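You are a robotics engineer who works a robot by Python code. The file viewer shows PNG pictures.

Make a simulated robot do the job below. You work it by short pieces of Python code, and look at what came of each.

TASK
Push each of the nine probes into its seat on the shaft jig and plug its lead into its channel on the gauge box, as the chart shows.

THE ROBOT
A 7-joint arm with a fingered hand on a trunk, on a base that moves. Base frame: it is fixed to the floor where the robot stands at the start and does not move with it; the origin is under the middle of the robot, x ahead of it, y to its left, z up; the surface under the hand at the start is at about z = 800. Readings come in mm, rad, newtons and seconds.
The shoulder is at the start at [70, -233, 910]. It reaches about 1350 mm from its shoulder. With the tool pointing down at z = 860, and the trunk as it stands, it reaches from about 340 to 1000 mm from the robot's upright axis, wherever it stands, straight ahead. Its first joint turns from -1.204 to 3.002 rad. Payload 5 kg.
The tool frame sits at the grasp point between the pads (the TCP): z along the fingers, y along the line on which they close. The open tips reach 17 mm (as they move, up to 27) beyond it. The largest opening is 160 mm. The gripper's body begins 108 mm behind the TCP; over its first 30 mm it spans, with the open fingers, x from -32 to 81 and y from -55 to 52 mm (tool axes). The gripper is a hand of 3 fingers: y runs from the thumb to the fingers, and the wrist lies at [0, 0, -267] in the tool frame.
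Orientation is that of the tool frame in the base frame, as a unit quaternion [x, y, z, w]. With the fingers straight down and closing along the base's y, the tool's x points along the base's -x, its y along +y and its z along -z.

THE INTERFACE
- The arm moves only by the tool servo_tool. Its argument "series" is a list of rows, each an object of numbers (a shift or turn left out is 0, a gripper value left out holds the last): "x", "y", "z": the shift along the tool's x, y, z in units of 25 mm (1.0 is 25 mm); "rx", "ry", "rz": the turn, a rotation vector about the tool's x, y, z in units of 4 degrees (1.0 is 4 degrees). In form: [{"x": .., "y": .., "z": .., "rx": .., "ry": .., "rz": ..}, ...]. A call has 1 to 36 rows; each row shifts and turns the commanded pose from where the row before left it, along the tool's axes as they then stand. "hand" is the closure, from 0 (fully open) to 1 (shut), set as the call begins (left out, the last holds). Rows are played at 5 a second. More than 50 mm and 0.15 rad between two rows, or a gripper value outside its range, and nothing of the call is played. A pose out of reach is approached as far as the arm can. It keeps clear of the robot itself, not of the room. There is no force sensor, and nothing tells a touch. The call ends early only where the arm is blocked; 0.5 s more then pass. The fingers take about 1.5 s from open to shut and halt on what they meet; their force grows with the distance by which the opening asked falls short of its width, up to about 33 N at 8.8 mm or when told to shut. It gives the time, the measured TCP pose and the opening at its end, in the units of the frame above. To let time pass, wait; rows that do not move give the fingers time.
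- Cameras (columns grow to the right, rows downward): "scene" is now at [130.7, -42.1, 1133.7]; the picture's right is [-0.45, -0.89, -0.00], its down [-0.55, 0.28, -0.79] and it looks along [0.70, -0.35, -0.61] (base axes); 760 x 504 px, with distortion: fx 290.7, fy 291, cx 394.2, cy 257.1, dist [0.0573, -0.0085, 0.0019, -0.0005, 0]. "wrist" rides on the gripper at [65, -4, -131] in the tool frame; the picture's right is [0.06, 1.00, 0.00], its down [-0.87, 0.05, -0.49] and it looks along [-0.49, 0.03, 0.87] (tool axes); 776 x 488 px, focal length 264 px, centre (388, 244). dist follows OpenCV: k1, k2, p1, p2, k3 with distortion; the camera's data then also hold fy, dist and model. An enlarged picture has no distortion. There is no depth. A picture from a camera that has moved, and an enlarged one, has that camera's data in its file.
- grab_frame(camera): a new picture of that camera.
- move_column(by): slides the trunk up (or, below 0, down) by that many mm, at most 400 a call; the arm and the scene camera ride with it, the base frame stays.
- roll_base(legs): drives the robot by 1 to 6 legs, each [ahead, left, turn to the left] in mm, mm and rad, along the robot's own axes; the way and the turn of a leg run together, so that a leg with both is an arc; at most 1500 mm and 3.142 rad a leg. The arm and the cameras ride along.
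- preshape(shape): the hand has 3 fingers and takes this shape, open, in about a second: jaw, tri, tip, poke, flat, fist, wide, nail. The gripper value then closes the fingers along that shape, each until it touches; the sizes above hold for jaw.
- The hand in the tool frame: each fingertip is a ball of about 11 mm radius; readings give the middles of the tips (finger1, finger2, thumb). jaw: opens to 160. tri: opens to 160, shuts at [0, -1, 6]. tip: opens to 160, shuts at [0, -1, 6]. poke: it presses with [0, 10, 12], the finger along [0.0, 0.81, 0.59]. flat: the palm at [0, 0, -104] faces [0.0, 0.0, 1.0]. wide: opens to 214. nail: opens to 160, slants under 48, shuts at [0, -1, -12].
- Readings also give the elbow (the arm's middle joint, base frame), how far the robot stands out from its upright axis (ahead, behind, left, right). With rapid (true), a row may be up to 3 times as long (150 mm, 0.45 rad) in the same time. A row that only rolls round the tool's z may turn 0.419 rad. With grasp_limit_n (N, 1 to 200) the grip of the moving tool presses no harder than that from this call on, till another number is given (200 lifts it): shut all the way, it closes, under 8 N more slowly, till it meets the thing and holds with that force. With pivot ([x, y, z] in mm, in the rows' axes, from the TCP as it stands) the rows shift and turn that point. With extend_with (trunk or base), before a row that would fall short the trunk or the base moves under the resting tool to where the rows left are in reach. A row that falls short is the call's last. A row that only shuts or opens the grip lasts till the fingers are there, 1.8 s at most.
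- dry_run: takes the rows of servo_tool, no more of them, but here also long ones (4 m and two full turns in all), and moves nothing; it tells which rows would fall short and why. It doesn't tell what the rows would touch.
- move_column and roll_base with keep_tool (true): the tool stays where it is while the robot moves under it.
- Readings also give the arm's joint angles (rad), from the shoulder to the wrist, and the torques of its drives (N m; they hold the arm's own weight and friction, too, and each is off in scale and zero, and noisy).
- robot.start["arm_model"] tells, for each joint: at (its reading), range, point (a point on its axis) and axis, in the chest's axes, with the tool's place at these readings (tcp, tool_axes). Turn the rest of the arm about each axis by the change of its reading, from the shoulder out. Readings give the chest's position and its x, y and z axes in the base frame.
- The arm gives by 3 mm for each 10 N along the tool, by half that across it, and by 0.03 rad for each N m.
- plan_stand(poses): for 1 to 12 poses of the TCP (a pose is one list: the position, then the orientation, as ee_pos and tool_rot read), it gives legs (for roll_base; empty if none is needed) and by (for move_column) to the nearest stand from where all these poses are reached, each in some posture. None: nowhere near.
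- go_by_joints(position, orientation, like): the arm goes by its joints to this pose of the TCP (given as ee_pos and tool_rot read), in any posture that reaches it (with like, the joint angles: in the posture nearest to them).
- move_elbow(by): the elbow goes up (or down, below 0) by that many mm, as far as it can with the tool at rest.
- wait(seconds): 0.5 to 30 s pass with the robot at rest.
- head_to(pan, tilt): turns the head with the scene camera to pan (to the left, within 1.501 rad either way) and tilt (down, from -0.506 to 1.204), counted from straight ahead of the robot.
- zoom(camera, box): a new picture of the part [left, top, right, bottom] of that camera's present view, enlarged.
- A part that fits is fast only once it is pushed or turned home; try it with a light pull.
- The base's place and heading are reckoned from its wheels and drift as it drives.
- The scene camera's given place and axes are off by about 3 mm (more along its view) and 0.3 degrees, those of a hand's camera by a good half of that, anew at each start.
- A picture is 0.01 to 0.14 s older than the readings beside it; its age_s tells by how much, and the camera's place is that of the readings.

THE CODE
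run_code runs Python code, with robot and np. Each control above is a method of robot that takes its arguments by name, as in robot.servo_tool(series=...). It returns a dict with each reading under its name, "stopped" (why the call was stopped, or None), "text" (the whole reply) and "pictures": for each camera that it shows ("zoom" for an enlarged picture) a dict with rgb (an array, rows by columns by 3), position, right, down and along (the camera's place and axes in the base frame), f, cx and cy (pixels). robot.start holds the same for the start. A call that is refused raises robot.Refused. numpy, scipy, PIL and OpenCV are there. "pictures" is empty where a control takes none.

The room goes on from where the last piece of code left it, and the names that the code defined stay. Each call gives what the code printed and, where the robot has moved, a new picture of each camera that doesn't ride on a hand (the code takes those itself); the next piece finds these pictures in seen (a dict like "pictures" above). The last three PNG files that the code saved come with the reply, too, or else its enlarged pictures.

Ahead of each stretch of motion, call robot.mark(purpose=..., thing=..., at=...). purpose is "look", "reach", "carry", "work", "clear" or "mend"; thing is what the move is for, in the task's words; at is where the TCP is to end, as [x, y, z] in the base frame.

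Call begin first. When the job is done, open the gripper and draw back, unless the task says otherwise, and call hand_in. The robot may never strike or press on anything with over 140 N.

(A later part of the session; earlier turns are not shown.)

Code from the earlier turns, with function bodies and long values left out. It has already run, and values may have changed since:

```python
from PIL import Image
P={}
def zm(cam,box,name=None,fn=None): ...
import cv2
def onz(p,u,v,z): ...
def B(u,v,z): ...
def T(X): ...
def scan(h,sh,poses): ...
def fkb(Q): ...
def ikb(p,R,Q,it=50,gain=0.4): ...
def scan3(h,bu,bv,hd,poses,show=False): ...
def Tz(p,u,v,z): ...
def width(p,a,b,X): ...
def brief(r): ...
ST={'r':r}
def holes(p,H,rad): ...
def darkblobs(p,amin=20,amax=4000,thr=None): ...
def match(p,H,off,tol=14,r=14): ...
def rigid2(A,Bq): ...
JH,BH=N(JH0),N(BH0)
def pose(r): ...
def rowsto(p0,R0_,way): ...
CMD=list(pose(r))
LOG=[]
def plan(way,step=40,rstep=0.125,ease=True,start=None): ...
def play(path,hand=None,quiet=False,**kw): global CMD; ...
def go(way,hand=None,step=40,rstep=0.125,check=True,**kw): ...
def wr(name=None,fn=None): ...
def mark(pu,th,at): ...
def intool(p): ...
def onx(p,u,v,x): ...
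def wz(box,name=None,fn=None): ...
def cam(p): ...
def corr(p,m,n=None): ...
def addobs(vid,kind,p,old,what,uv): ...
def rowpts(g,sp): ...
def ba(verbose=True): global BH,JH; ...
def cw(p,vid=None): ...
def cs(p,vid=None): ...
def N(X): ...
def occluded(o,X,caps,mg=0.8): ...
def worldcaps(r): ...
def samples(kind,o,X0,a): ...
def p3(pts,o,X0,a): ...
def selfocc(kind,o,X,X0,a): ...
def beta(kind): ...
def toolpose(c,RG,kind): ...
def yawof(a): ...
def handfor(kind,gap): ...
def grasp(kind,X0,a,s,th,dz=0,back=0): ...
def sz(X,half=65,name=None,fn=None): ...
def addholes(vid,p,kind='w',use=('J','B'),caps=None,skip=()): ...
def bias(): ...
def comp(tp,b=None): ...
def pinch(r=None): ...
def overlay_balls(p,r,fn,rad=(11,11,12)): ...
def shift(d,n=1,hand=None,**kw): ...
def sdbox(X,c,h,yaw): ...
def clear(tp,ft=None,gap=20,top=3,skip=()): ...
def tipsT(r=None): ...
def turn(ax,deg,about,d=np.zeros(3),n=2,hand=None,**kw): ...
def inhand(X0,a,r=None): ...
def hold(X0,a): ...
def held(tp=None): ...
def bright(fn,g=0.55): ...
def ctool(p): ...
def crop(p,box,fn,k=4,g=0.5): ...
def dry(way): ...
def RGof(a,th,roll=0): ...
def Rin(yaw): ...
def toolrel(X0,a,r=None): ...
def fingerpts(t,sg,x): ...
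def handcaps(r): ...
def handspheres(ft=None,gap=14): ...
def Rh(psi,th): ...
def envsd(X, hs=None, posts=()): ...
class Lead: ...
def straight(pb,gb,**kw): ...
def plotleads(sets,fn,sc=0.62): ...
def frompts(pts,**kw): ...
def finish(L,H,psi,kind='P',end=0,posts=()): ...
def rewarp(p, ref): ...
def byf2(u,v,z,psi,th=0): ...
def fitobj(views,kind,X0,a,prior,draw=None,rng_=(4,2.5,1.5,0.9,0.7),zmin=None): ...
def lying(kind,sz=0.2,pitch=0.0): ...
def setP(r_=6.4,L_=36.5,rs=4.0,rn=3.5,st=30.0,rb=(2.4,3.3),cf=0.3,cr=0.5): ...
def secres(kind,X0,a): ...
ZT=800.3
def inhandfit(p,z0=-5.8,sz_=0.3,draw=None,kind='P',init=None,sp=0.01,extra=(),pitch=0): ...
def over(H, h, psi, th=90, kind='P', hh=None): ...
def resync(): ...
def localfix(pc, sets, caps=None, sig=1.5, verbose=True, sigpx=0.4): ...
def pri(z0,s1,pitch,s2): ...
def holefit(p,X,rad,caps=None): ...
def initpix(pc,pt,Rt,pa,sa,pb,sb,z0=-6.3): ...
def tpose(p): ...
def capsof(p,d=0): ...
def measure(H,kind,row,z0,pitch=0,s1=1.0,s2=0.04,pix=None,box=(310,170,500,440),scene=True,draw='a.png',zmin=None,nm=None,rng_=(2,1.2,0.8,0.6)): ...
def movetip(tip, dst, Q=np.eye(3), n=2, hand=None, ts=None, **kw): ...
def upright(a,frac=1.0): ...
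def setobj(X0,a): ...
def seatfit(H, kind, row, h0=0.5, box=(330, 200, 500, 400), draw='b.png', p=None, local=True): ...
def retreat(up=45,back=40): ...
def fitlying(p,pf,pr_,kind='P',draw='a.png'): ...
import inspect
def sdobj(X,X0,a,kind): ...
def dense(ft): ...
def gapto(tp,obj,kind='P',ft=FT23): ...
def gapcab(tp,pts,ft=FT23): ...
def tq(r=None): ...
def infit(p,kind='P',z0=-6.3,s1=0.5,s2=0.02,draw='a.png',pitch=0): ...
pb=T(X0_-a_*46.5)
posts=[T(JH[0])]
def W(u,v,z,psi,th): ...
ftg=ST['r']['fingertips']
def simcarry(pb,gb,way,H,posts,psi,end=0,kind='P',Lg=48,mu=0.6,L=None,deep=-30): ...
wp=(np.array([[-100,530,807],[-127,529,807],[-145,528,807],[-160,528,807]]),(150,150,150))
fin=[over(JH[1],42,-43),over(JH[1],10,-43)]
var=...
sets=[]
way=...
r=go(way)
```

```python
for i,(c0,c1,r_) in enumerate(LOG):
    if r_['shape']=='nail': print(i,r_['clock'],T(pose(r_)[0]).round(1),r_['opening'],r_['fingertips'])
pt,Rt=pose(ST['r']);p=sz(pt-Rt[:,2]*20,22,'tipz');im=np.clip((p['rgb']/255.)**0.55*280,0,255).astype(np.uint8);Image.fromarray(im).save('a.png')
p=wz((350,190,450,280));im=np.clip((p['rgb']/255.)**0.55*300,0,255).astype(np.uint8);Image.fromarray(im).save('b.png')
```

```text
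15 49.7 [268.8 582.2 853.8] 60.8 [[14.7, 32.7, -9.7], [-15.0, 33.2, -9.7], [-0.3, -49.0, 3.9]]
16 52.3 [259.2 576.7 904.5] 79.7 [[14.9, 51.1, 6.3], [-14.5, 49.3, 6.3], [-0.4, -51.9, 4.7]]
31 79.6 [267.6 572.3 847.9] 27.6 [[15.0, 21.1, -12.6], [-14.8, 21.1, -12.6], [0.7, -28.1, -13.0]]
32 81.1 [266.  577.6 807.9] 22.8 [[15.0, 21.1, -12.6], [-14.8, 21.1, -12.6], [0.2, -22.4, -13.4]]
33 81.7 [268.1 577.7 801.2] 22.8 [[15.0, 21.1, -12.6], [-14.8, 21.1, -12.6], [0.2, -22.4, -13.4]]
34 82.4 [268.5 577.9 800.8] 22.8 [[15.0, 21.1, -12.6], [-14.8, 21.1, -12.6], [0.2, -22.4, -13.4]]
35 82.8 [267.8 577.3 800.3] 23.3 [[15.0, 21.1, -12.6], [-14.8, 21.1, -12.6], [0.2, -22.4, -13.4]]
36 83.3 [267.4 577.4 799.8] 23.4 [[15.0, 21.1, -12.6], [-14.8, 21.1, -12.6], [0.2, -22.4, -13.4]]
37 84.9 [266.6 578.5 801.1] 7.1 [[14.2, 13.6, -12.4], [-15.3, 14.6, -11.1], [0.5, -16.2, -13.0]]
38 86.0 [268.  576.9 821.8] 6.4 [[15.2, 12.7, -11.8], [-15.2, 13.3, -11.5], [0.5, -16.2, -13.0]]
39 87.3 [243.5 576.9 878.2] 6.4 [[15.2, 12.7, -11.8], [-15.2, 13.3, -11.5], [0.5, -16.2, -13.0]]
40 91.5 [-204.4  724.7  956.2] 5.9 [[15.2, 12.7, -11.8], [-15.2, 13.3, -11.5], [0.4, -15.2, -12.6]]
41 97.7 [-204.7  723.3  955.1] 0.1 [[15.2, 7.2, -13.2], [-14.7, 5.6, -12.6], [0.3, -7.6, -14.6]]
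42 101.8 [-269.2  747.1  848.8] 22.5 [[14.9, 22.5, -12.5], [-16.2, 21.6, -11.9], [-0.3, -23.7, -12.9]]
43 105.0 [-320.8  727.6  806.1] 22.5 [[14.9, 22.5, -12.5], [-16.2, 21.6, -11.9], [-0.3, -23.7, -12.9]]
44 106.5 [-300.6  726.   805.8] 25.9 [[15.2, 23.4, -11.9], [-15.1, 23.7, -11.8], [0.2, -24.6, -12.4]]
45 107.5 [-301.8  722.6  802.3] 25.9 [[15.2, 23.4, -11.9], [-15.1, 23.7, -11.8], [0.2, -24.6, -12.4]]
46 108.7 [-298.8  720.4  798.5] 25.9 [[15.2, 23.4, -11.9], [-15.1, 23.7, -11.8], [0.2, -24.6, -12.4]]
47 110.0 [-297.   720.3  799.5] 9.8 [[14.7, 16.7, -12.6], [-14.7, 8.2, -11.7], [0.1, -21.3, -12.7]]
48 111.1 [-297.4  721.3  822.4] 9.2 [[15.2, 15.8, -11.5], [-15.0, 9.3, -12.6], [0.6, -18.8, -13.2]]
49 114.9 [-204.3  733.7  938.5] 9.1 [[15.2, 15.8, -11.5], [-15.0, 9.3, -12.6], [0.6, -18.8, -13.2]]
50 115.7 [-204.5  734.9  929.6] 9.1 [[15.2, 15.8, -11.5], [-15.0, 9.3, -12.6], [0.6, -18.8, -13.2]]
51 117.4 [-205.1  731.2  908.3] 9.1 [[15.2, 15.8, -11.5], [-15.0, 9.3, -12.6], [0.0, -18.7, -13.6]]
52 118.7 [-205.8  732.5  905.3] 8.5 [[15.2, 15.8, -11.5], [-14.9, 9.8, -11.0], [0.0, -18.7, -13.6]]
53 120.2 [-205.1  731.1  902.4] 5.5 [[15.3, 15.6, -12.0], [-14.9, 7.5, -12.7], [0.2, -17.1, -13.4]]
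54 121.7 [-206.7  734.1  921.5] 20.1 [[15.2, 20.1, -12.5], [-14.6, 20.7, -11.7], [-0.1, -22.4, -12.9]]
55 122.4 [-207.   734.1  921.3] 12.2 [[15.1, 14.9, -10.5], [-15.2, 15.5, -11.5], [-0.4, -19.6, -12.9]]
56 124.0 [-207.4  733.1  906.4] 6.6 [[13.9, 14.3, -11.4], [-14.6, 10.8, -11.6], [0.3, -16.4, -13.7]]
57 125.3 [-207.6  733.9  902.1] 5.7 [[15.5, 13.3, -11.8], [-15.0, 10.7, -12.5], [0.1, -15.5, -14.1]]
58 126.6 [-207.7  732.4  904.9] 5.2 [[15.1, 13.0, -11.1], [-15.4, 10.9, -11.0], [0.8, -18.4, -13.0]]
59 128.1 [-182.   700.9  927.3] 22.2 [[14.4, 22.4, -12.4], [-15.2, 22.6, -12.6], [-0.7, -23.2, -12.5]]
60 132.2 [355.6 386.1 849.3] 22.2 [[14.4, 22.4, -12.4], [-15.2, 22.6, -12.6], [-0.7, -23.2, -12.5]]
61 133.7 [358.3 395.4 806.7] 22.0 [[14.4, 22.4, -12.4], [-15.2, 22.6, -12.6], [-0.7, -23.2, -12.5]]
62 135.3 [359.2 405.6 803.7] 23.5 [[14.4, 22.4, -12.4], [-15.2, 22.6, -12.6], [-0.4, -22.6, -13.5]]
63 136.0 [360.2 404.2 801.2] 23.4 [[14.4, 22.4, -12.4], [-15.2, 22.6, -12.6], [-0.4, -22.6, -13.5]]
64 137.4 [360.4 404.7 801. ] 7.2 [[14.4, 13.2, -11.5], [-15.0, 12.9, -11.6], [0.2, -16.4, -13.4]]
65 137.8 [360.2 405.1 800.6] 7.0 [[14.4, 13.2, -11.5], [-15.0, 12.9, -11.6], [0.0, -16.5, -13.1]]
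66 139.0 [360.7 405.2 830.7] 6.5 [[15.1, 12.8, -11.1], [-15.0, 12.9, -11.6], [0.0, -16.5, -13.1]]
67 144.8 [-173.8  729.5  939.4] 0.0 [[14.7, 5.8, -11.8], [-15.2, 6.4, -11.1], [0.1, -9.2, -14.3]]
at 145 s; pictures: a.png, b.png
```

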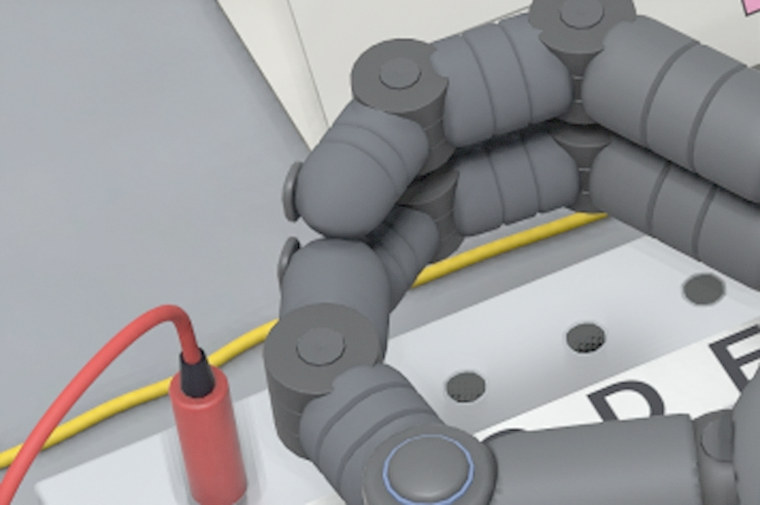

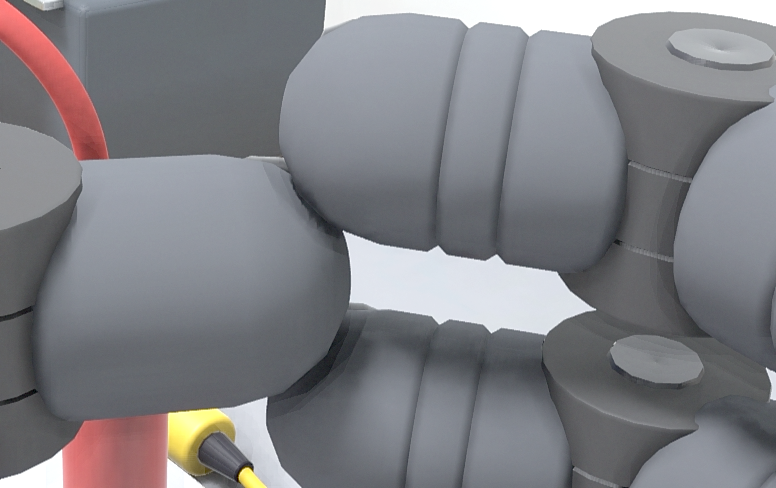

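```python
for i,(c0,c1,r_) in enumerate(LOG):
    if i<49 and i not in(39,40,41,42): 
        pt,Rt=pose(r_);lean=np.degrees(np.arccos(-Rt[2,2]))
        print(i,r_['clock'],r_['shape'],'lean',round(lean),'cmdz',c0[2].round(1),'z',pt[2].round(1),'op',r_['opening'],r_['fingertips'],'tipz',[round(t[2],1) for t in tipsT(r_)],np.round(r_['joint torques'][:4],1).tolist())
```

```text
0 27.2 tip lean 25 cmdz 960.0 z 962.4 op 28.8 [[15.2, 25.6, 5.7], [-15.7, 24.6, 6.2], [-0.5, -26.5, 5.2]] tipz [963.6, 950.1, 957.6] [32.1, -10.2, 14.8, -2.7]
1 29.2 tip lean 53 cmdz 856.0 z 857.9 op 16.0 [[14.9, 18.2, 5.6], [-16.0, 18.5, 6.0], [0.3, -19.9, 5.6]] tipz [871.6, 849.4, 847.7] [39.5, 0.8, 7.6, -2.9]
2 30.6 tip lean 53 cmdz 822.5 z 824.6 op 16.0 [[14.9, 18.2, 5.6], [-16.0, 18.5, 6.0], [0.3, -19.9, 5.6]] tipz [838.2, 815.7, 814.7] [39.3, 1.3, 6.7, -3.1]
3 31.3 tip lean 53 cmdz 819.5 z 823.7 op 17.0 [[14.9, 18.2, 5.6], [-16.0, 18.5, 6.0], [-0.9, -18.4, 3.7]] tipz [837.3, 814.7, 814.6] [34.7, -0.8, 7.0, -0.6]
4 32.7 tip lean 53 cmdz 819.5 z 823.0 op 2.0 [[15.1, 6.0, 6.6], [-15.1, 14.6, 5.6], [0.1, -12.5, 3.3]] tipz [832.0, 813.7, 816.8] [37.2, 0.8, 7.0, -2.6]
5 34.0 tip lean 53 cmdz 859.5 z 863.6 op 0.1 [[15.6, 2.6, 3.9], [-15.2, 3.7, 3.1], [-0.2, -4.2, 1.3]] tipz [873.4, 852.0, 861.3] [38.9, -0.9, 8.0, -3.4]
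6 35.0 tip lean 53 cmdz 859.5 z 863.1 op 18.1 [[14.7, 19.8, 6.0], [-15.1, 19.2, 5.5], [0.4, -21.6, 5.2]] tipz [876.8, 855.4, 852.9] [39.4, -0.9, 7.0, -2.6]
7 37.4 tip lean 53 cmdz 822.3 z 824.2 op 19.0 [[14.7, 19.8, 6.0], [-15.1, 19.2, 5.5], [0.4, -21.6, 5.2]] tipz [837.9, 816.5, 814.0] [38.1, 0.6, 7.0, -2.8]
8 38.4 tip lean 53 cmdz 819.6 z 824.1 op 19.0 [[14.7, 19.8, 6.0], [-15.1, 19.2, 5.5], [0.4, -20.0, 4.1]] tipz [838.2, 817.0, 814.7] [36.8, 1.2, 6.6, -2.1]
9 39.3 tip lean 53 cmdz 819.6 z 824.3 op 26.7 [[14.7, 24.3, 5.6], [-15.1, 23.8, 6.5], [-0.2, -23.2, 2.9]] tipz [840.3, 818.3, 814.0] [37.0, -1.6, 8.7, -2.6]
10 40.6 tip lean 53 cmdz 818.8 z 822.8 op 12.3 [[15.3, 16.2, 5.3], [-14.5, 18.8, 7.2], [-0.1, -15.6, 3.8]] tipz [836.4, 815.0, 814.7] [38.8, 0.7, 7.9, -3.2]
11 41.7 tip lean 53 cmdz 817.7 z 823.0 op 12.7 [[14.7, 17.3, 5.8], [-15.9, 16.8, 5.9], [-0.2, -18.9, 4.4]] tipz [835.4, 812.3, 814.9] [36.3, -2.4, 8.7, -2.6]
12 42.8 tip lean 53 cmdz 818.7 z 823.8 op 0.1 [[15.6, 6.3, 6.9], [-14.1, 15.8, 7.3], [-0.5, -8.0, 4.4]] tipz [833.1, 813.5, 818.5] [35.7, 1.7, 6.0, -3.6]
13 44.1 tip lean 53 cmdz 845.7 z 847.5 op 0.1 [[15.5, 6.0, 5.9], [-14.8, 7.7, 5.0], [-0.2, -4.4, 3.9]] tipz [857.2, 835.7, 843.7] [38.4, -0.5, 7.2, -3.2]
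14 47.1 tip lean 0 cmdz 900.0 z 902.1 op 79.4 [[15.1, 50.5, 6.0], [-14.5, 50.3, 6.0], [0.0, -52.4, 5.4]] tipz [896.0, 896.0, 896.8] [25.1, -2.5, 16.5, -2.3]
15 49.7 nail lean 0 cmdz 850.0 z 853.8 op 60.8 [[14.7, 32.7, -9.7], [-15.0, 33.2, -9.7], [-0.3, -49.0, 3.9]] tipz [863.5, 863.4, 850.0] [26.2, 1.8, 15.2, -2.3]
16 52.3 nail lean 15 cmdz 900.0 z 904.5 op 79.7 [[14.9, 51.1, 6.3], [-14.5, 49.3, 6.3], [-0.4, -51.9, 4.7]] tipz [902.1, 894.5, 900.0] [27.2, -2.7, 15.4, -1.9]
17 55.5 tip lean 53 cmdz 857.8 z 861.3 op 21.2 [[15.1, 19.7, 7.6], [-14.5, 20.8, 7.1], [-0.2, -25.8, 5.1]] tipz [875.0, 855.0, 848.1] [37.8, -0.3, 8.8, -2.5]
18 56.9 tip lean 53 cmdz 824.3 z 828.1 op 16.6 [[15.2, 18.9, 6.2], [-15.2, 17.4, 5.6], [0.5, -19.9, 4.7]] tipz [842.3, 820.9, 817.9] [38.5, 2.3, 7.7, -2.4]
19 58.5 tip lean 53 cmdz 824.3 z 827.8 op 16.6 [[15.2, 18.9, 6.2], [-15.2, 17.4, 5.6], [0.5, -19.9, 4.7]] tipz [842.0, 820.6, 817.6] [37.3, 1.8, 8.2, -2.6]
20 59.6 tip lean 53 cmdz 818.3 z 823.5 op 16.5 [[15.2, 18.9, 6.2], [-15.1, 18.2, 6.8], [-0.4, -18.5, 4.2]] tipz [837.6, 815.8, 813.6] [32.0, 2.5, 6.5, -0.5]
21 60.7 tip lean 53 cmdz 816.5 z 821.9 op 8.0 [[15.0, 12.1, 5.1], [-14.8, 13.7, 5.3], [-0.3, -11.5, 3.1]] tipz [834.0, 813.7, 815.3] [33.5, 2.0, 6.6, -1.9]
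22 61.6 tip lean 53 cmdz 816.9 z 822.1 op 13.7 [[14.9, 15.0, 4.8], [-15.4, 15.9, 4.9], [0.0, -13.9, 3.4]] tipz [834.9, 812.7, 815.8] [33.4, 2.7, 7.4, -0.5]
23 62.5 tip lean 53 cmdz 816.9 z 821.6 op 10.2 [[15.3, 12.3, 4.8], [-15.0, 14.4, 5.2], [-0.1, -12.9, 2.9]] tipz [833.9, 811.8, 815.8] [33.7, 1.2, 7.7, -0.8]
24 64.7 tip lean 53 cmdz 836.9 z 839.5 op 0.0 [[14.4, 6.3, 6.1], [-15.0, 7.5, 6.3], [-0.4, -6.5, 4.3]] tipz [848.4, 826.9, 834.6] [37.6, 1.3, 7.8, -2.3]
25 66.3 tip lean 58 cmdz 836.1 z 836.6 op 13.5 [[15.6, 17.3, 6.0], [-15.3, 18.1, 5.4], [-0.4, -18.5, 4.4]] tipz [851.9, 829.6, 826.5] [40.3, 0.4, 6.0, -3.3]
26 67.6 tip lean 58 cmdz 822.0 z 825.2 op 13.5 [[15.6, 17.3, 6.0], [-15.3, 18.1, 5.4], [-0.4, -18.5, 4.4]] tipz [839.6, 816.0, 816.8] [40.6, 2.8, 5.4, -2.8]
27 68.1 tip lean 58 cmdz 819.5 z 822.1 op 13.5 [[15.6, 17.3, 6.0], [-15.3, 18.1, 5.4], [-0.4, -18.5, 4.4]] tipz [836.5, 812.9, 813.7] [40.2, 2.2, 5.3, -2.7]
28 69.2 tip lean 58 cmdz 819.5 z 822.7 op 0.5 [[14.6, 6.7, 5.8], [-15.3, 12.9, 7.0], [-0.3, -9.6, 4.6]] tipz [833.1, 811.1, 817.0] [39.5, 1.7, 6.1, -3.1]
29 70.1 tip lean 58 cmdz 832.5 z 834.7 op 0.1 [[14.8, 6.1, 5.9], [-15.1, 7.6, 5.3], [0.0, -7.8, 4.6]] tipz [845.1, 822.4, 829.8] [39.8, 1.5, 5.4, -3.1]
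30 76.3 tip lean 0 cmdz 905.0 z 908.1 op 80.3 [[15.1, 50.7, 5.6], [-14.9, 50.4, 5.5], [-0.1, -52.6, 5.5]] tipz [902.3, 902.4, 902.8] [23.7, 0.3, 16.9, -2.2]
31 79.6 nail lean 0 cmdz 845.0 z 847.9 op 27.6 [[15.0, 21.1, -12.6], [-14.8, 21.1, -12.6], [0.7, -28.1, -13.0]] tipz [860.4, 860.4, 861.0] [25.5, 5.5, 15.4, -1.8]
32 81.1 nail lean 0 cmdz 804.3 z 807.9 op 22.8 [[15.0, 21.1, -12.6], [-14.8, 21.1, -12.6], [0.2, -22.4, -13.4]] tipz [820.5, 820.6, 821.3] [25.7, 8.8, 14.9, -2.5]
33 81.7 nail lean 0 cmdz 799.3 z 801.2 op 22.8 [[15.0, 21.1, -12.6], [-14.8, 21.1, -12.6], [0.2, -22.4, -13.4]] tipz [813.8, 813.9, 814.6] [26.6, 9.5, 14.4, -2.1]
34 82.4 nail lean 0 cmdz 797.8 z 800.8 op 22.8 [[15.0, 21.1, -12.6], [-14.8, 21.1, -12.6], [0.2, -22.4, -13.4]] tipz [813.4, 813.5, 814.2] [25.4, 9.6, 14.4, -2.2]
35 82.8 nail lean 0 cmdz 796.3 z 800.3 op 23.3 [[15.0, 21.1, -12.6], [-14.8, 21.1, -12.6], [0.2, -22.4, -13.4]] tipz [812.9, 813.0, 813.6] [25.2, 8.5, 13.7, -1.0]
36 83.3 nail lean 0 cmdz 794.8 z 799.8 op 23.4 [[15.0, 21.1, -12.6], [-14.8, 21.1, -12.6], [0.2, -22.4, -13.4]] tipz [812.5, 812.6, 813.1] [23.6, 7.8, 12.8, -0.6]
37 84.9 nail lean 0 cmdz 795.5 z 801.1 op 7.1 [[14.2, 13.6, -12.4], [-15.3, 14.6, -11.1], [0.5, -16.2, -13.0]] tipz [813.6, 812.4, 814.0] [22.1, 8.6, 10.3, -1.2]
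38 86.0 nail lean 0 cmdz 819.5 z 821.8 op 6.4 [[15.2, 12.7, -11.8], [-15.2, 13.3, -11.5], [0.5, -16.2, -13.0]] tipz [833.7, 833.4, 834.7] [24.9, 5.2, 14.6, -2.1]
43 105.0 nail lean 0 cmdz 805.8 z 806.1 op 22.5 [[14.9, 22.5, -12.5], [-16.2, 21.6, -11.9], [-0.3, -23.7, -12.9]] tipz [818.5, 818.0, 819.1] [45.2, 1.3, 16.7, 2.3]
44 106.5 nail lean 0 cmdz 806.3 z 805.8 op 25.9 [[15.2, 23.4, -11.9], [-15.1, 23.7, -11.8], [0.2, -24.6, -12.4]] tipz [817.6, 817.4, 818.4] [44.1, 3.6, 16.2, 6.3]
45 107.5 nail lean 0 cmdz 800.5 z 802.3 op 25.9 [[15.2, 23.4, -11.9], [-15.1, 23.7, -11.8], [0.2, -24.6, -12.4]] tipz [814.1, 813.9, 814.9] [43.0, 3.5, 16.8, 5.9]
46 108.7 nail lean 1 cmdz 797.5 z 798.5 op 25.9 [[15.2, 23.4, -11.9], [-15.1, 23.7, -11.8], [0.2, -24.6, -12.4]] tipz [810.3, 810.0, 811.1] [42.3, 4.3, 15.9, 4.2]
47 110.0 nail lean 0 cmdz 797.5 z 799.5 op 9.8 [[14.7, 16.7, -12.6], [-14.7, 8.2, -11.7], [0.1, -21.3, -12.7]] tipz [812.1, 811.1, 812.3] [42.3, 3.0, 15.2, 5.3]
48 111.1 nail lean 0 cmdz 821.5 z 822.4 op 9.2 [[15.2, 15.8, -11.5], [-15.0, 9.3, -12.6], [0.6, -18.8, -13.2]] tipz [834.0, 834.9, 835.6] [43.1, 3.3, 16.1, 5.2]
at 145 s; pictures: none, as the robot has not moved
```

```python
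for k,p in P.items():
    r_=p.get('r') if isinstance(p,dict) else None
    print(k,(r_['clock'],r_['shape'],r_['opening']) if r_ else '',round(p['f']),end=' | ')
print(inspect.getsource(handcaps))
```

```text
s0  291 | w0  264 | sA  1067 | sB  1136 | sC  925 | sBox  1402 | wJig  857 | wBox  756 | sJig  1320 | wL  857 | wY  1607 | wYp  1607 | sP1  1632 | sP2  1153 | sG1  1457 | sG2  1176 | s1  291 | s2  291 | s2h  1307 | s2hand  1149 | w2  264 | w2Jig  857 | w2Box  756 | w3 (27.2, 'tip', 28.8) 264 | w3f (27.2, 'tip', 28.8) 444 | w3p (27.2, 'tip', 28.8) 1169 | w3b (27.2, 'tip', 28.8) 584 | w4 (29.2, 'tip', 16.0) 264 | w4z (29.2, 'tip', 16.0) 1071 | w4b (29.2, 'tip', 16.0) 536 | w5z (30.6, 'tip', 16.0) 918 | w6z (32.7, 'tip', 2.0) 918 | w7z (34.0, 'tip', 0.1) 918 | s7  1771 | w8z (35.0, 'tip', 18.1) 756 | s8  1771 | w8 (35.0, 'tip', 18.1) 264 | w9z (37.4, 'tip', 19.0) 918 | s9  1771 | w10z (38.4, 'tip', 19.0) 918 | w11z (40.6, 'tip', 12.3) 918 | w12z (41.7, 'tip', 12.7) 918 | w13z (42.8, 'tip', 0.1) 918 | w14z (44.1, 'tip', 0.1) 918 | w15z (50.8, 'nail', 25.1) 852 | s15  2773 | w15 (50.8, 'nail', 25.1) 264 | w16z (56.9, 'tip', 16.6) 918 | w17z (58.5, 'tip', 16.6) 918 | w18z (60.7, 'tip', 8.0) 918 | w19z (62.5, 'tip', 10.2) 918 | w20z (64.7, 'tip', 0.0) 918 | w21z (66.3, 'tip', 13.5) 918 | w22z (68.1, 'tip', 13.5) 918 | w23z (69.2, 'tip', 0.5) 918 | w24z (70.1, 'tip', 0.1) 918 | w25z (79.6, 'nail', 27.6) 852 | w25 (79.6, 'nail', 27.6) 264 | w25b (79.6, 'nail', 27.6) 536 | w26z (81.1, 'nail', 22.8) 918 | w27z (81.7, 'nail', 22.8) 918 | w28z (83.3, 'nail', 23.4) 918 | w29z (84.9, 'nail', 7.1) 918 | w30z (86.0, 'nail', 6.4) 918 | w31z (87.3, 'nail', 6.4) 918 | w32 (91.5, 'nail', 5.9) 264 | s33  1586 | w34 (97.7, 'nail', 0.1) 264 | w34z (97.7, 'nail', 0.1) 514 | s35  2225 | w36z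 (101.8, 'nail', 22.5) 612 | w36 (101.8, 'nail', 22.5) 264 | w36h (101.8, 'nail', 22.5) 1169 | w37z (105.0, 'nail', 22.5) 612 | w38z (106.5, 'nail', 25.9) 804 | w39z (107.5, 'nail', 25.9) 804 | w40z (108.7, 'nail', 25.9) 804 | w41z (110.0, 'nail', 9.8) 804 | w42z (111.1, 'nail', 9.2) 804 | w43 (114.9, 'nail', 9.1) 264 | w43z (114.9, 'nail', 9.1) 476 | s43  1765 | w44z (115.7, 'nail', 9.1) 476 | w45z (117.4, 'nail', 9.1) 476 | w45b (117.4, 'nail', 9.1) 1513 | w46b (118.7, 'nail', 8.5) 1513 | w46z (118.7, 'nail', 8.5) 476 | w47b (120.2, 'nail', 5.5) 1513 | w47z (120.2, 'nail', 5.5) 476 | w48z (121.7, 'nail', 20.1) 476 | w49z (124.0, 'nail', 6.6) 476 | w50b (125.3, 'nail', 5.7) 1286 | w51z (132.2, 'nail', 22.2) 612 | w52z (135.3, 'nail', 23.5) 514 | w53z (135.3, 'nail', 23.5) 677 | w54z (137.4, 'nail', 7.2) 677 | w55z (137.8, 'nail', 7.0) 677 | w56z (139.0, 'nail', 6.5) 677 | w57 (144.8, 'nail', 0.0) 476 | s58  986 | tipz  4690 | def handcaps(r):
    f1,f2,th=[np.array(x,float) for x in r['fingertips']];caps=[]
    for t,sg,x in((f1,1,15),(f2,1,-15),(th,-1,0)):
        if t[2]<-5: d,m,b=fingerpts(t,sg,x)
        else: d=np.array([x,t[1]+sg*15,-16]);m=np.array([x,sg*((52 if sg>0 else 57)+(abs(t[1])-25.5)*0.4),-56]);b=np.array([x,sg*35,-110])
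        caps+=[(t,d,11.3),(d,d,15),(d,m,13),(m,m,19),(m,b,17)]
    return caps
at 145 s; pictures: none, as the robot has not moved
```

```python
def tile(keys,fn,g=0.6,k=290):
    ims=[cv2.resize(np.clip((P[n]['rgb']/255.)**g*k,0,255).astype(np.uint8),(776,488)) for n in keys]
    while len(ims)%2: ims.append(np.zeros_like(ims[0]))
    Image.fromarray(np.vstack([np.hstack(ims[i:i+2]) for i in range(0,len(ims),2)])).save(fn)
tile(['w3f','w7z','s7','s9'],'a.png');tile(['w30z','w41z','w42z','w56z'],'b.png')
```

```text
at 145 s; pictures: a.png, b.png
```

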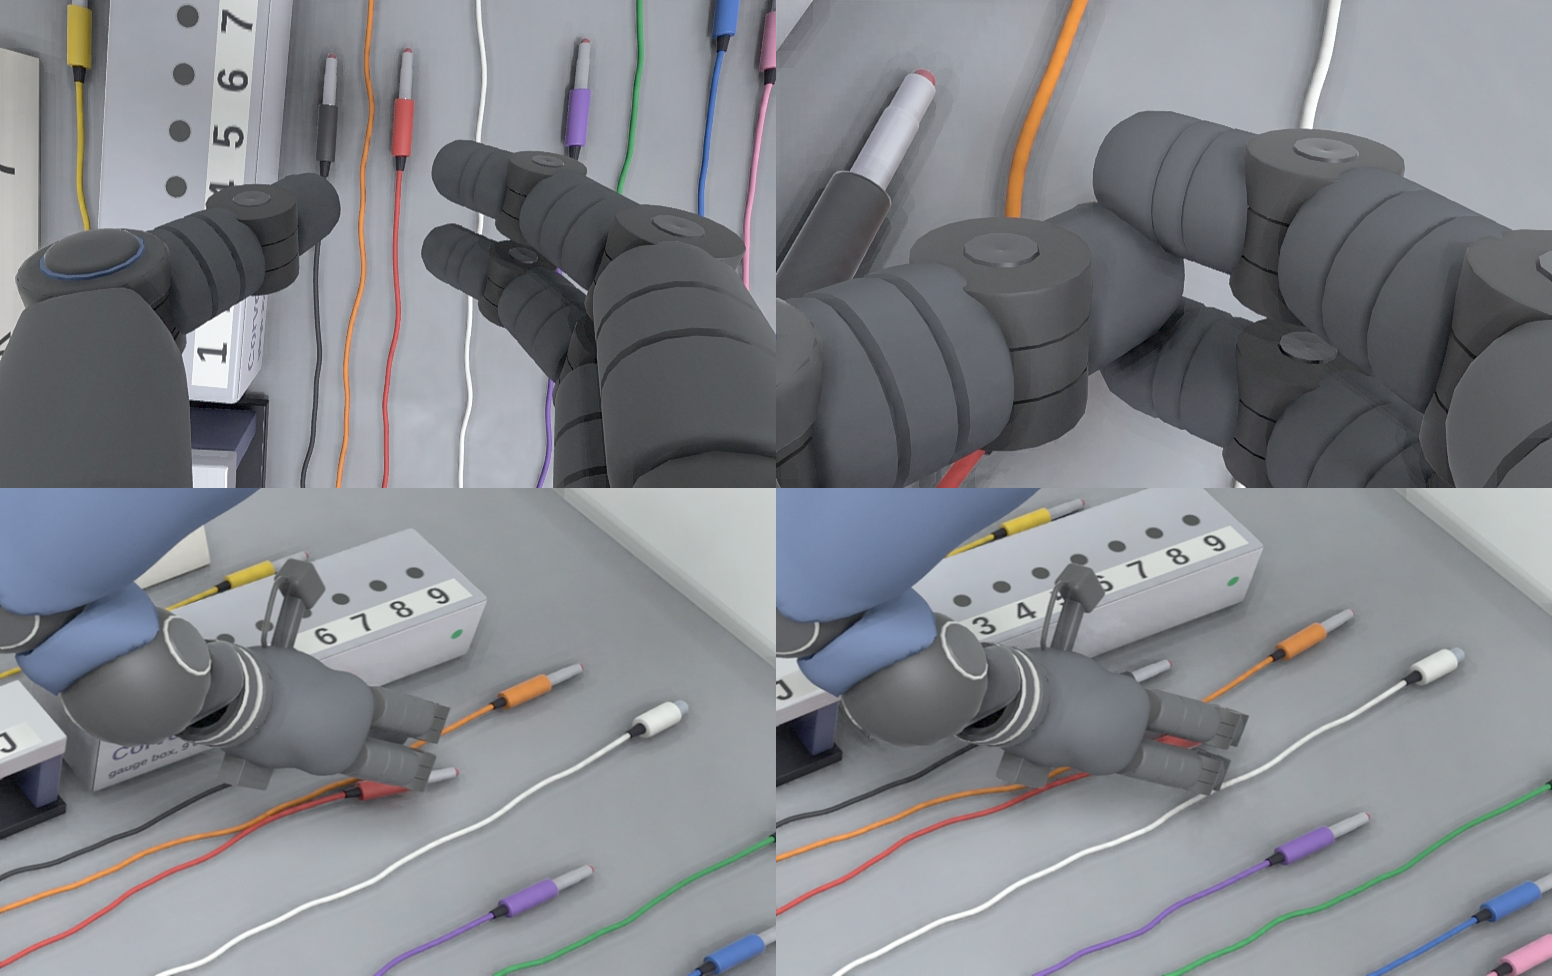

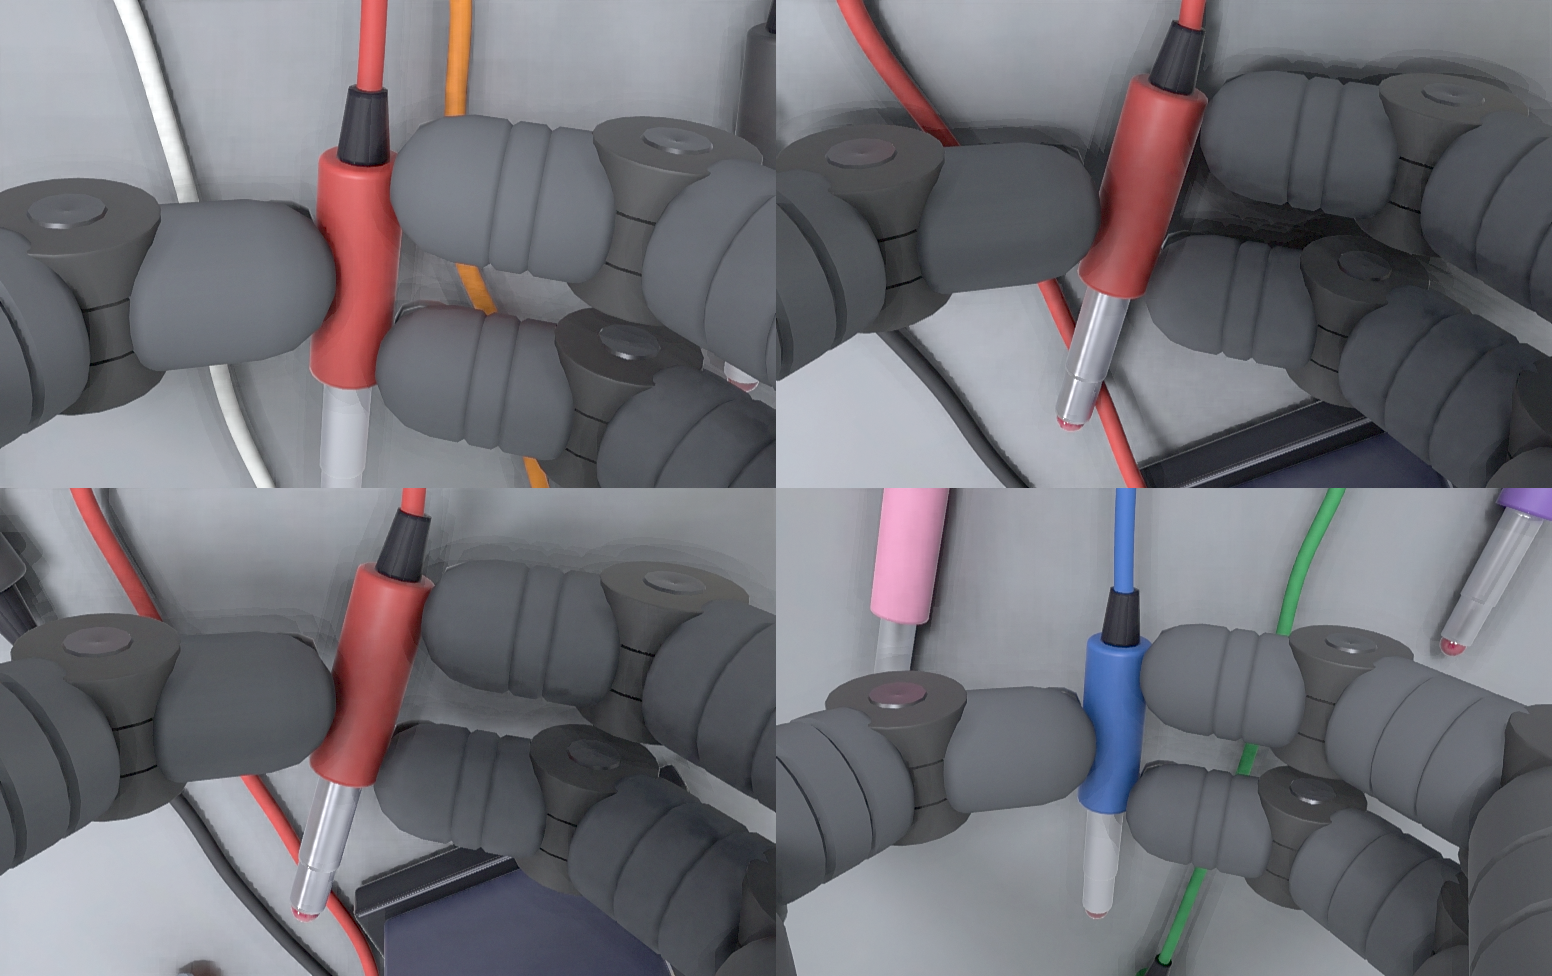

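```python
tile(['s2hand','s8','s15','w15z'],'a.png');tile(['w8','w2','w24z','w20z'],'b.png')
print(robot.start['text'][:1500])
```

```text
clock: 0.0
ee_pos: [661.2, -209.0, 1158.3]
tool_rot: [-0.001, 1.0, 0.002, 0.003]
opening: 160.0
shape: jaw
fingertips: [[14.1, 90.6, 7.4], [-15.8, 90.6, 7.2], [-0.8, -92.2, 5.7]]
joint angles: [2.897, 0.243, -2.557, 1.525, -1.461, 1.232, 0.656]
joint torques: [25.04, -5.62, 5.11, -18.2, 0.09, 0.23, -0.19]
elbow: [233.3, -346.2, 1434.9]
trunk travel left (down, up): [-300.0, 640.0]
robot x, y, heading: [-0.3, 1.8, -0.001]
stands out: [720.0, 280.0, 280.0, 445.0]
chest position: [2.9, -3.1, 910.4]
chest axes: [[1.0, 0.0, -0.0031], [0.0, 1.0, 0.0028], [0.0031, -0.0028, 1.0]]
head pan, tilt: [-0.468, 0.658]
at 145 s; pictures: a.png, b.png
```

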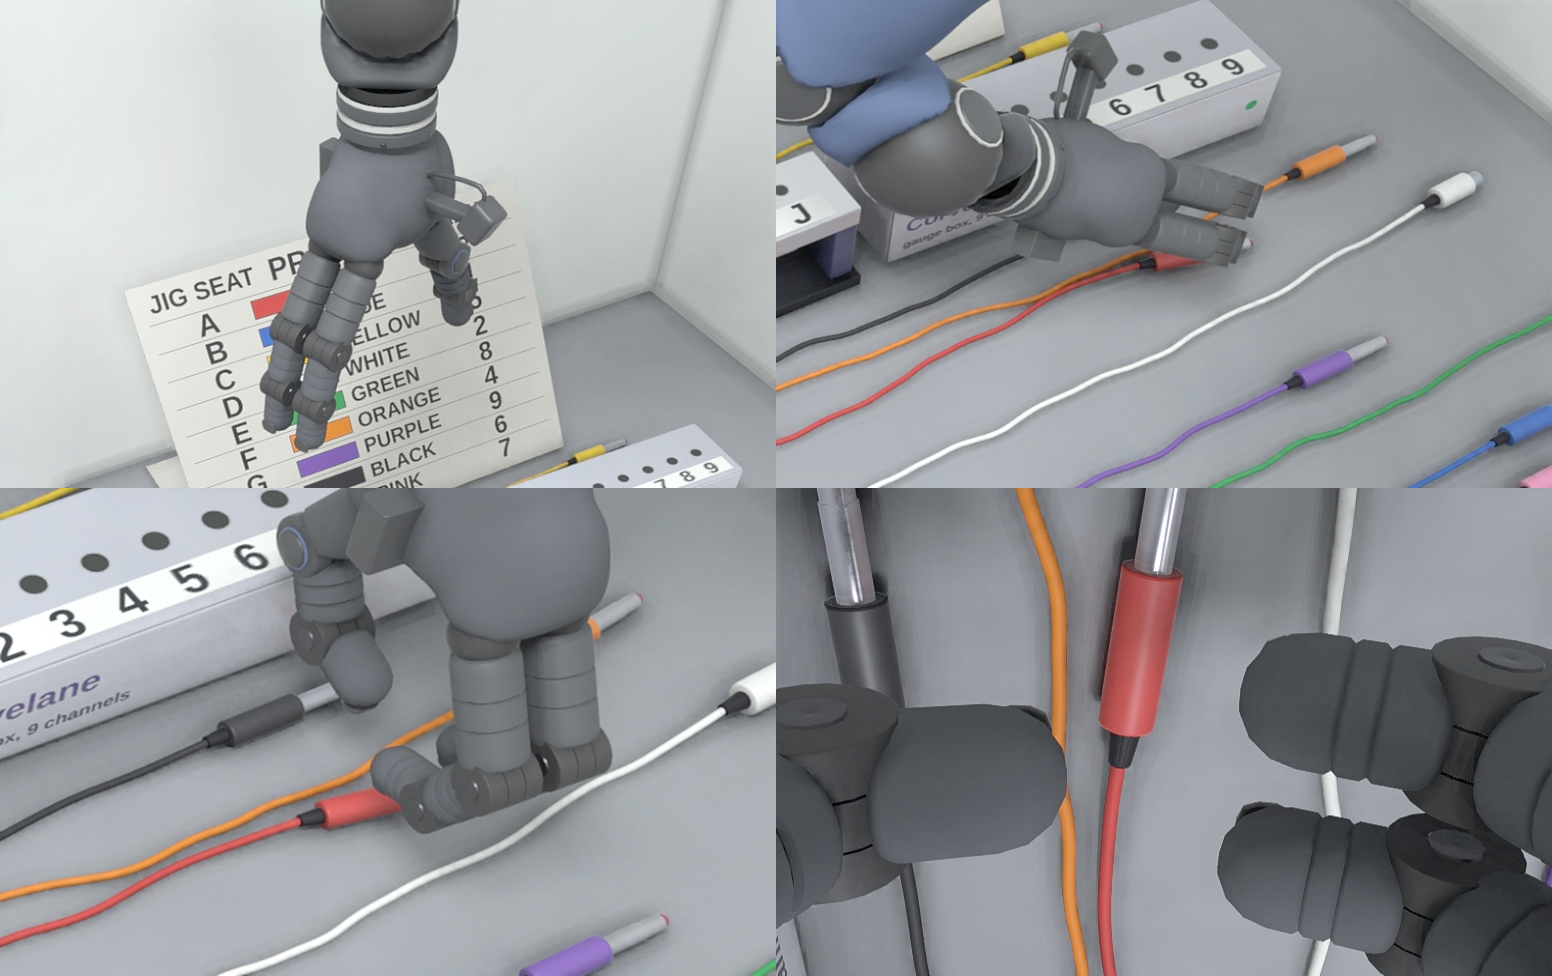

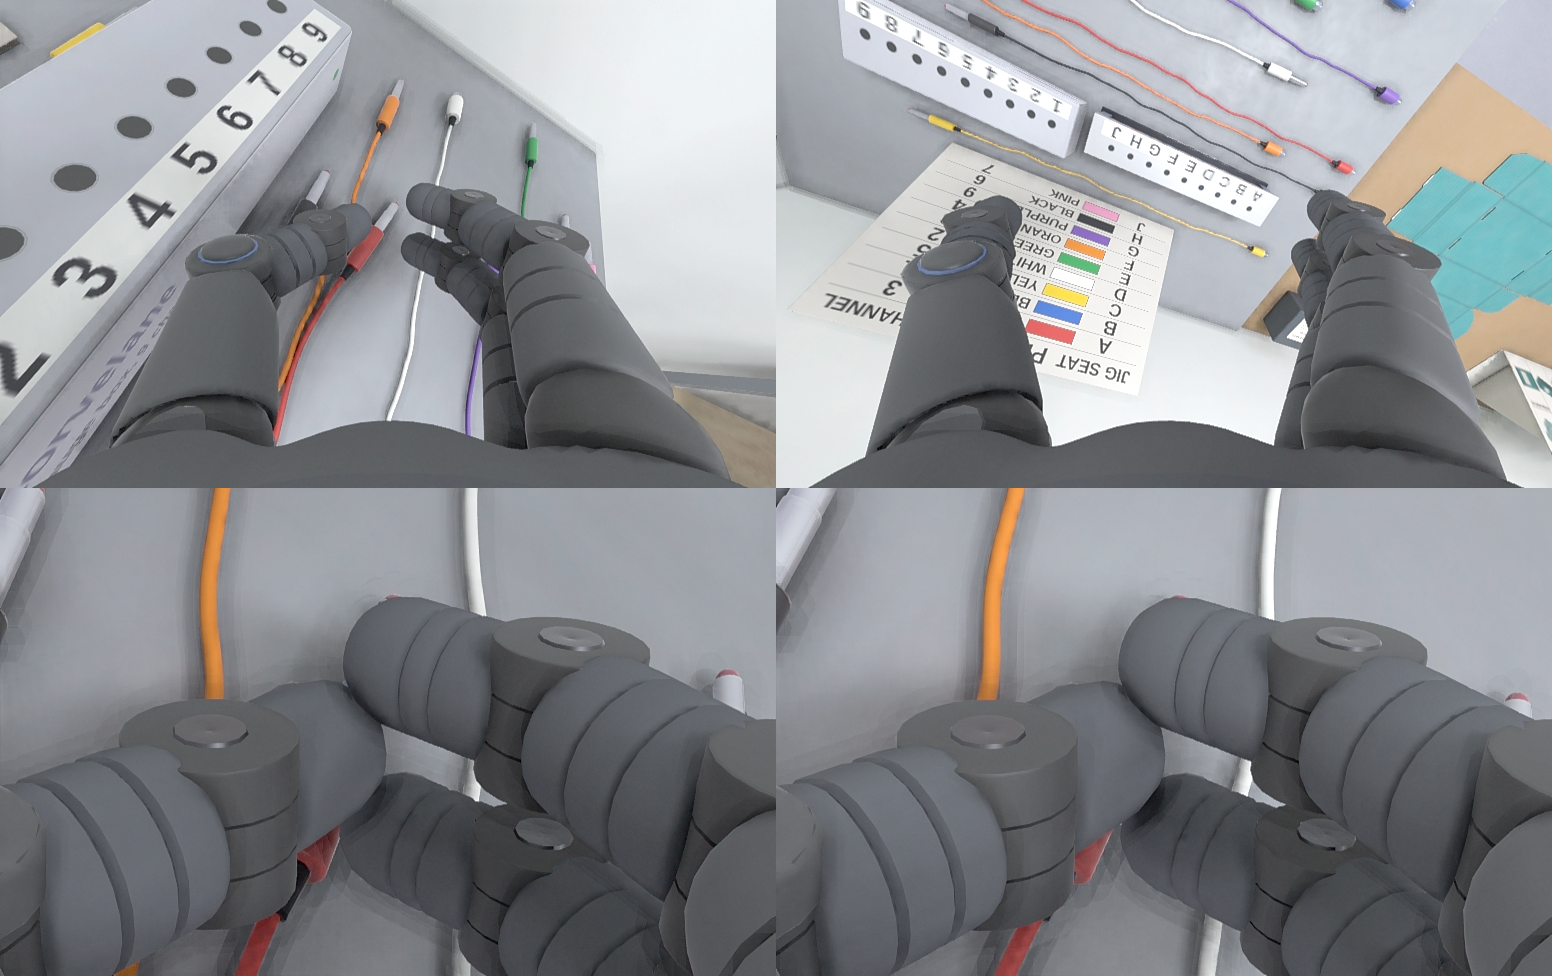

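```python
def cut(n,b,s): 
    p=P[n]['rgb'];k=p.shape[1]/776;kk=p.shape[0]/488;im=p[int(b[1]*kk):int(b[3]*kk),int(b[0]*k):int(b[2]*k)];return cv2.resize(np.clip((im/255.)**0.55*300,0,255).astype(np.uint8),s,interpolation=cv2.INTER_CUBIC)
Image.fromarray(np.hstack([cut('s2hand',(240,350,370,470),(700,650)),cut('s15',(290,130,490,330),(650,650))])).save('a.png')
```

```text
at 145 s; pictures: a.png
```

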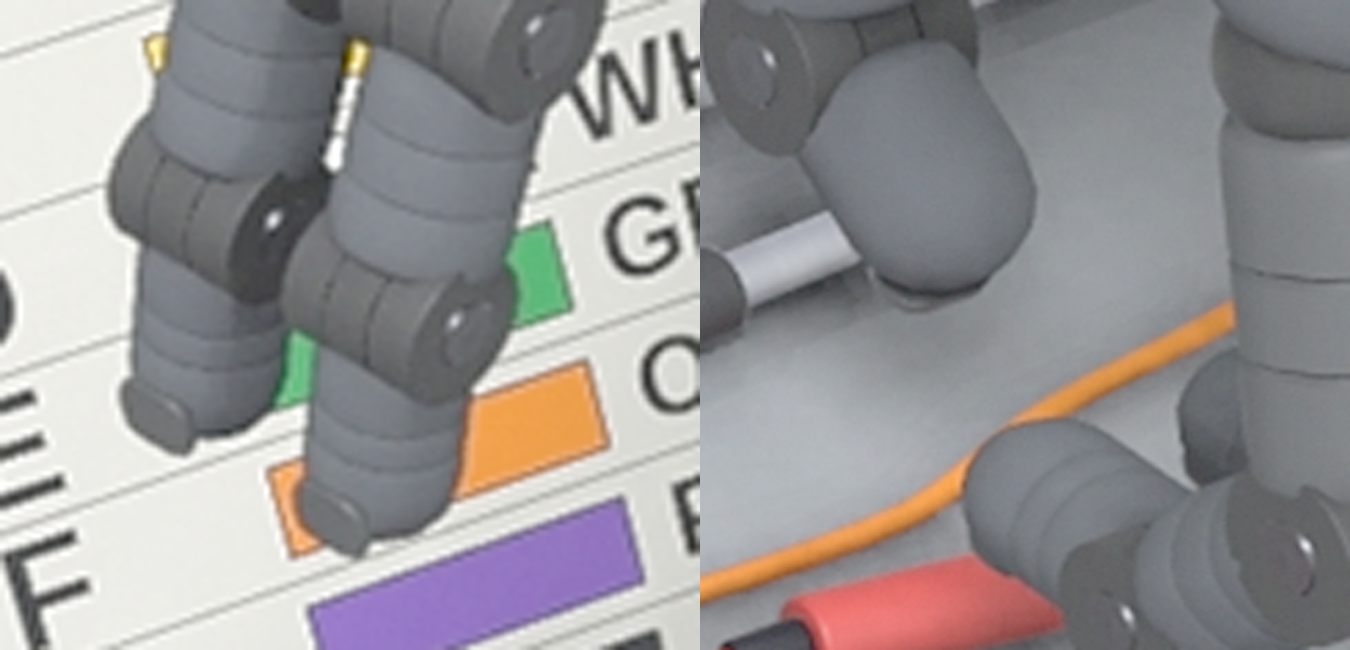

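```python
for i in(3,4,8,11,12,20,21,22,23,27,28):
    c0,c1,r_=LOG[i];pt,Rt=pose(r_);d=-Rt[2]
    out=[]
    for sg in(1,-1):
        C=np.array([[x,-sg*n,dn] for x in(-6,6) for n,dn in((0.43,14.6),(-9.9,7.9))]);out.append(round(float((C@d).max()),1))
    th=np.array(r_['fingertips'][2]);k1=th+[0,-15,-22];f2=np.array(r_['fingertips'][1])
    print(i,d.round(2),'nail reach f2,th',out,'tipz',[round(t[2]-ZT,1) for t in tipsT(r_)[1:]],'thk1 z',round((pt+Rt@k1)[2]-ZT,1),'cmd-z',round(c0[2]-pt[2],1))
```

```text
3 [-0.73 -0.34  0.6 ] nail reach f2,th [13.3, 13.0] tipz [14.4, 14.3] thk1 z 22.5 cmd-z -4.2
4 [-0.72 -0.34  0.6 ] nail reach f2,th [13.3, 13.0] tipz [13.4, 16.5] thk1 z 24.6 cmd-z -3.5
8 [-0.71 -0.36  0.6 ] nail reach f2,th [13.2, 12.9] tipz [16.7, 14.4] thk1 z 22.1 cmd-z -4.5
11 [-0.75 -0.28  0.6 ] nail reach f2,th [13.4, 13.1] tipz [12.0, 14.6] thk1 z 23.5 cmd-z -5.3
12 [-0.74 -0.29  0.6 ] nail reach f2,th [13.4, 13.1] tipz [13.2, 18.2] thk1 z 27.0 cmd-z -5.1
20 [-0.7  -0.38  0.6 ] nail reach f2,th [13.2, 12.8] tipz [15.5, 13.3] thk1 z 20.9 cmd-z -5.2
21 [-0.7  -0.39  0.6 ] nail reach f2,th [13.1, 12.8] tipz [13.4, 15.0] thk1 z 22.5 cmd-z -5.4
22 [-0.74 -0.31  0.6 ] nail reach f2,th [13.3, 13.0] tipz [12.4, 15.5] thk1 z 24.0 cmd-z -5.2
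23 [-0.74 -0.31  0.6 ] nail reach f2,th [13.3, 13.0] tipz [11.5, 15.5] thk1 z 24.0 cmd-z -4.7
27 [-0.78 -0.31  0.54] nail reach f2,th [12.7, 12.4] tipz [12.6, 13.4] thk1 z 20.5 cmd-z -2.6
28 [-0.78 -0.32  0.54] nail reach f2,th [12.7, 12.4] tipz [10.8, 16.7] thk1 z 23.7 cmd-z -3.2
at 145 s; pictures: none, as the robot has not moved
```

```python
mark('mend','fallen blue probe',B(60,580,940))
r=go([W(-125,665,965,-40,75),W(20,590,955,-15,20),W(60,575,940,-10,0)],hand=1-60/160,grasp_limit_n=200)
p=zm('scene',[385,225,485,291],'s59','s.png')
p=wr('w59','w.png')
```

```text
t 148.5 T [ 57.9 577.4 938.9] err [-2.1  2.4 -1.1] erot [ 0.38  0.28 -0.51] open 60.1 q [0.91, 1.18, -1.14, 1.93, -1.46, -0.29, 2.42] trunk 60.0
at 149 s; pictures: scene, s.png, w.png
```

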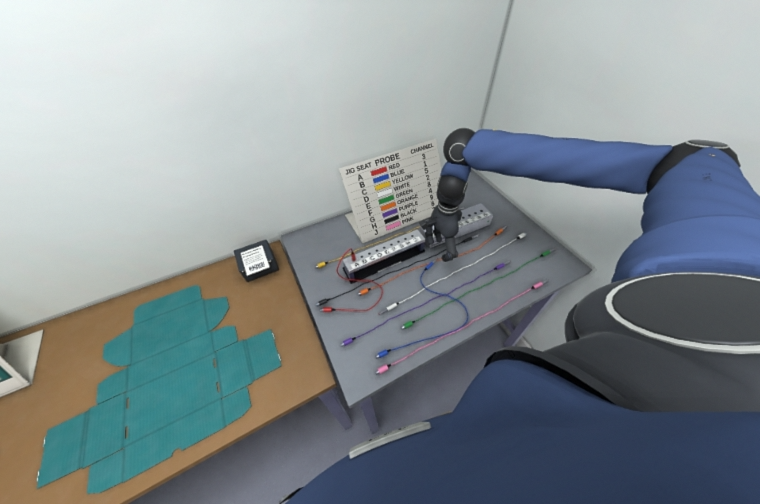

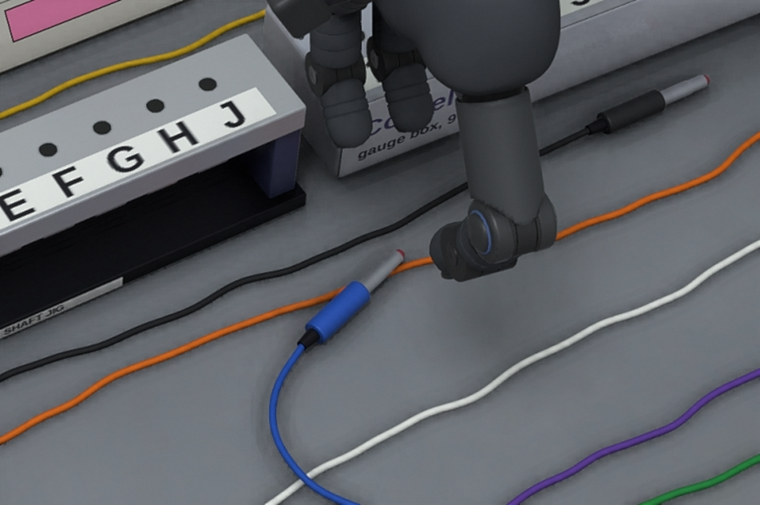

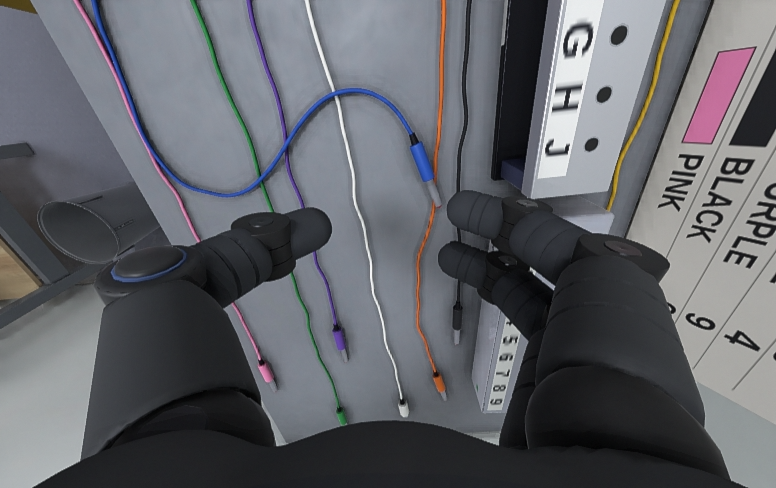

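```python
p=wz((360,90,510,230),'w59z','w.png');s=cs(P['s59'],'s2');pc=cw(p);pw=cw(P['w59'])
A=onz(pw,428,181,807.5);Bk=onz(pw,417,145,806.8);a=(A-Bk)/np.linalg.norm(A-Bk);X0=(A+Bk)/2+a*18.25
pr=lambda X,a:np.array([(X[2]-a[2]*36.5-ZT-6.45)/0.3,(a[2]-0.02)/0.03])
Xb,ab,q=fitobj([(pc,capsof(p))],'P',X0,a,pr,'a.png');print(T(Xb).round(1),T(ab).round(3),yawof(ab),q,secres('P',Xb,ab))
print([Tz(pw,*uv,802.3)[:2].round(1).tolist() for uv in [(443,60),(441,110),(439,160),(436,190),(430,225),(421,260)]])
print([Tz(pw,*uv,802.3)[:2].round(1).tolist() for uv in [(466,60),(463,110),(461,160),(459,185)]])
print([Tz(s,*uv,802.3)[:2].round(1).tolist() for uv in [(200,342),(270,314),(330,295),(410,265)]])
print([Tz(s,*uv,802.3)[:2].round(1).tolist() for uv in [(180,312),(260,278),(340,248),(420,210)]])
```

```text
[ 72.2 617.7 807.5] [0.95 0.3  0.02] 17.35658049872466 (130, 0.95) {'ring0': -0.04, 'ring1': 0.24, 'ring2': 0.03, 'sec0': -0.13, 'sec1': -0.11, 'sec2': 0.03, 'sec3': 0.06}
[[-25.1, 634.8], [12.1, 632.3], [56.1, 629.3], [86.2, 625.3], [125.6, 617.4], [170.7, 604.6]]
[[-22.8, 653.9], [14.5, 652.0], [58.7, 650.8], [83.8, 649.1]]
[[-15.0, 629.3], [24.3, 627.0], [56.9, 622.3], [102.7, 618.5]]
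[[-14.2, 649.9], [31.9, 648.6], [77.8, 645.0], [127.6, 645.7]]
at 149 s; pictures: w.png, a.png
```

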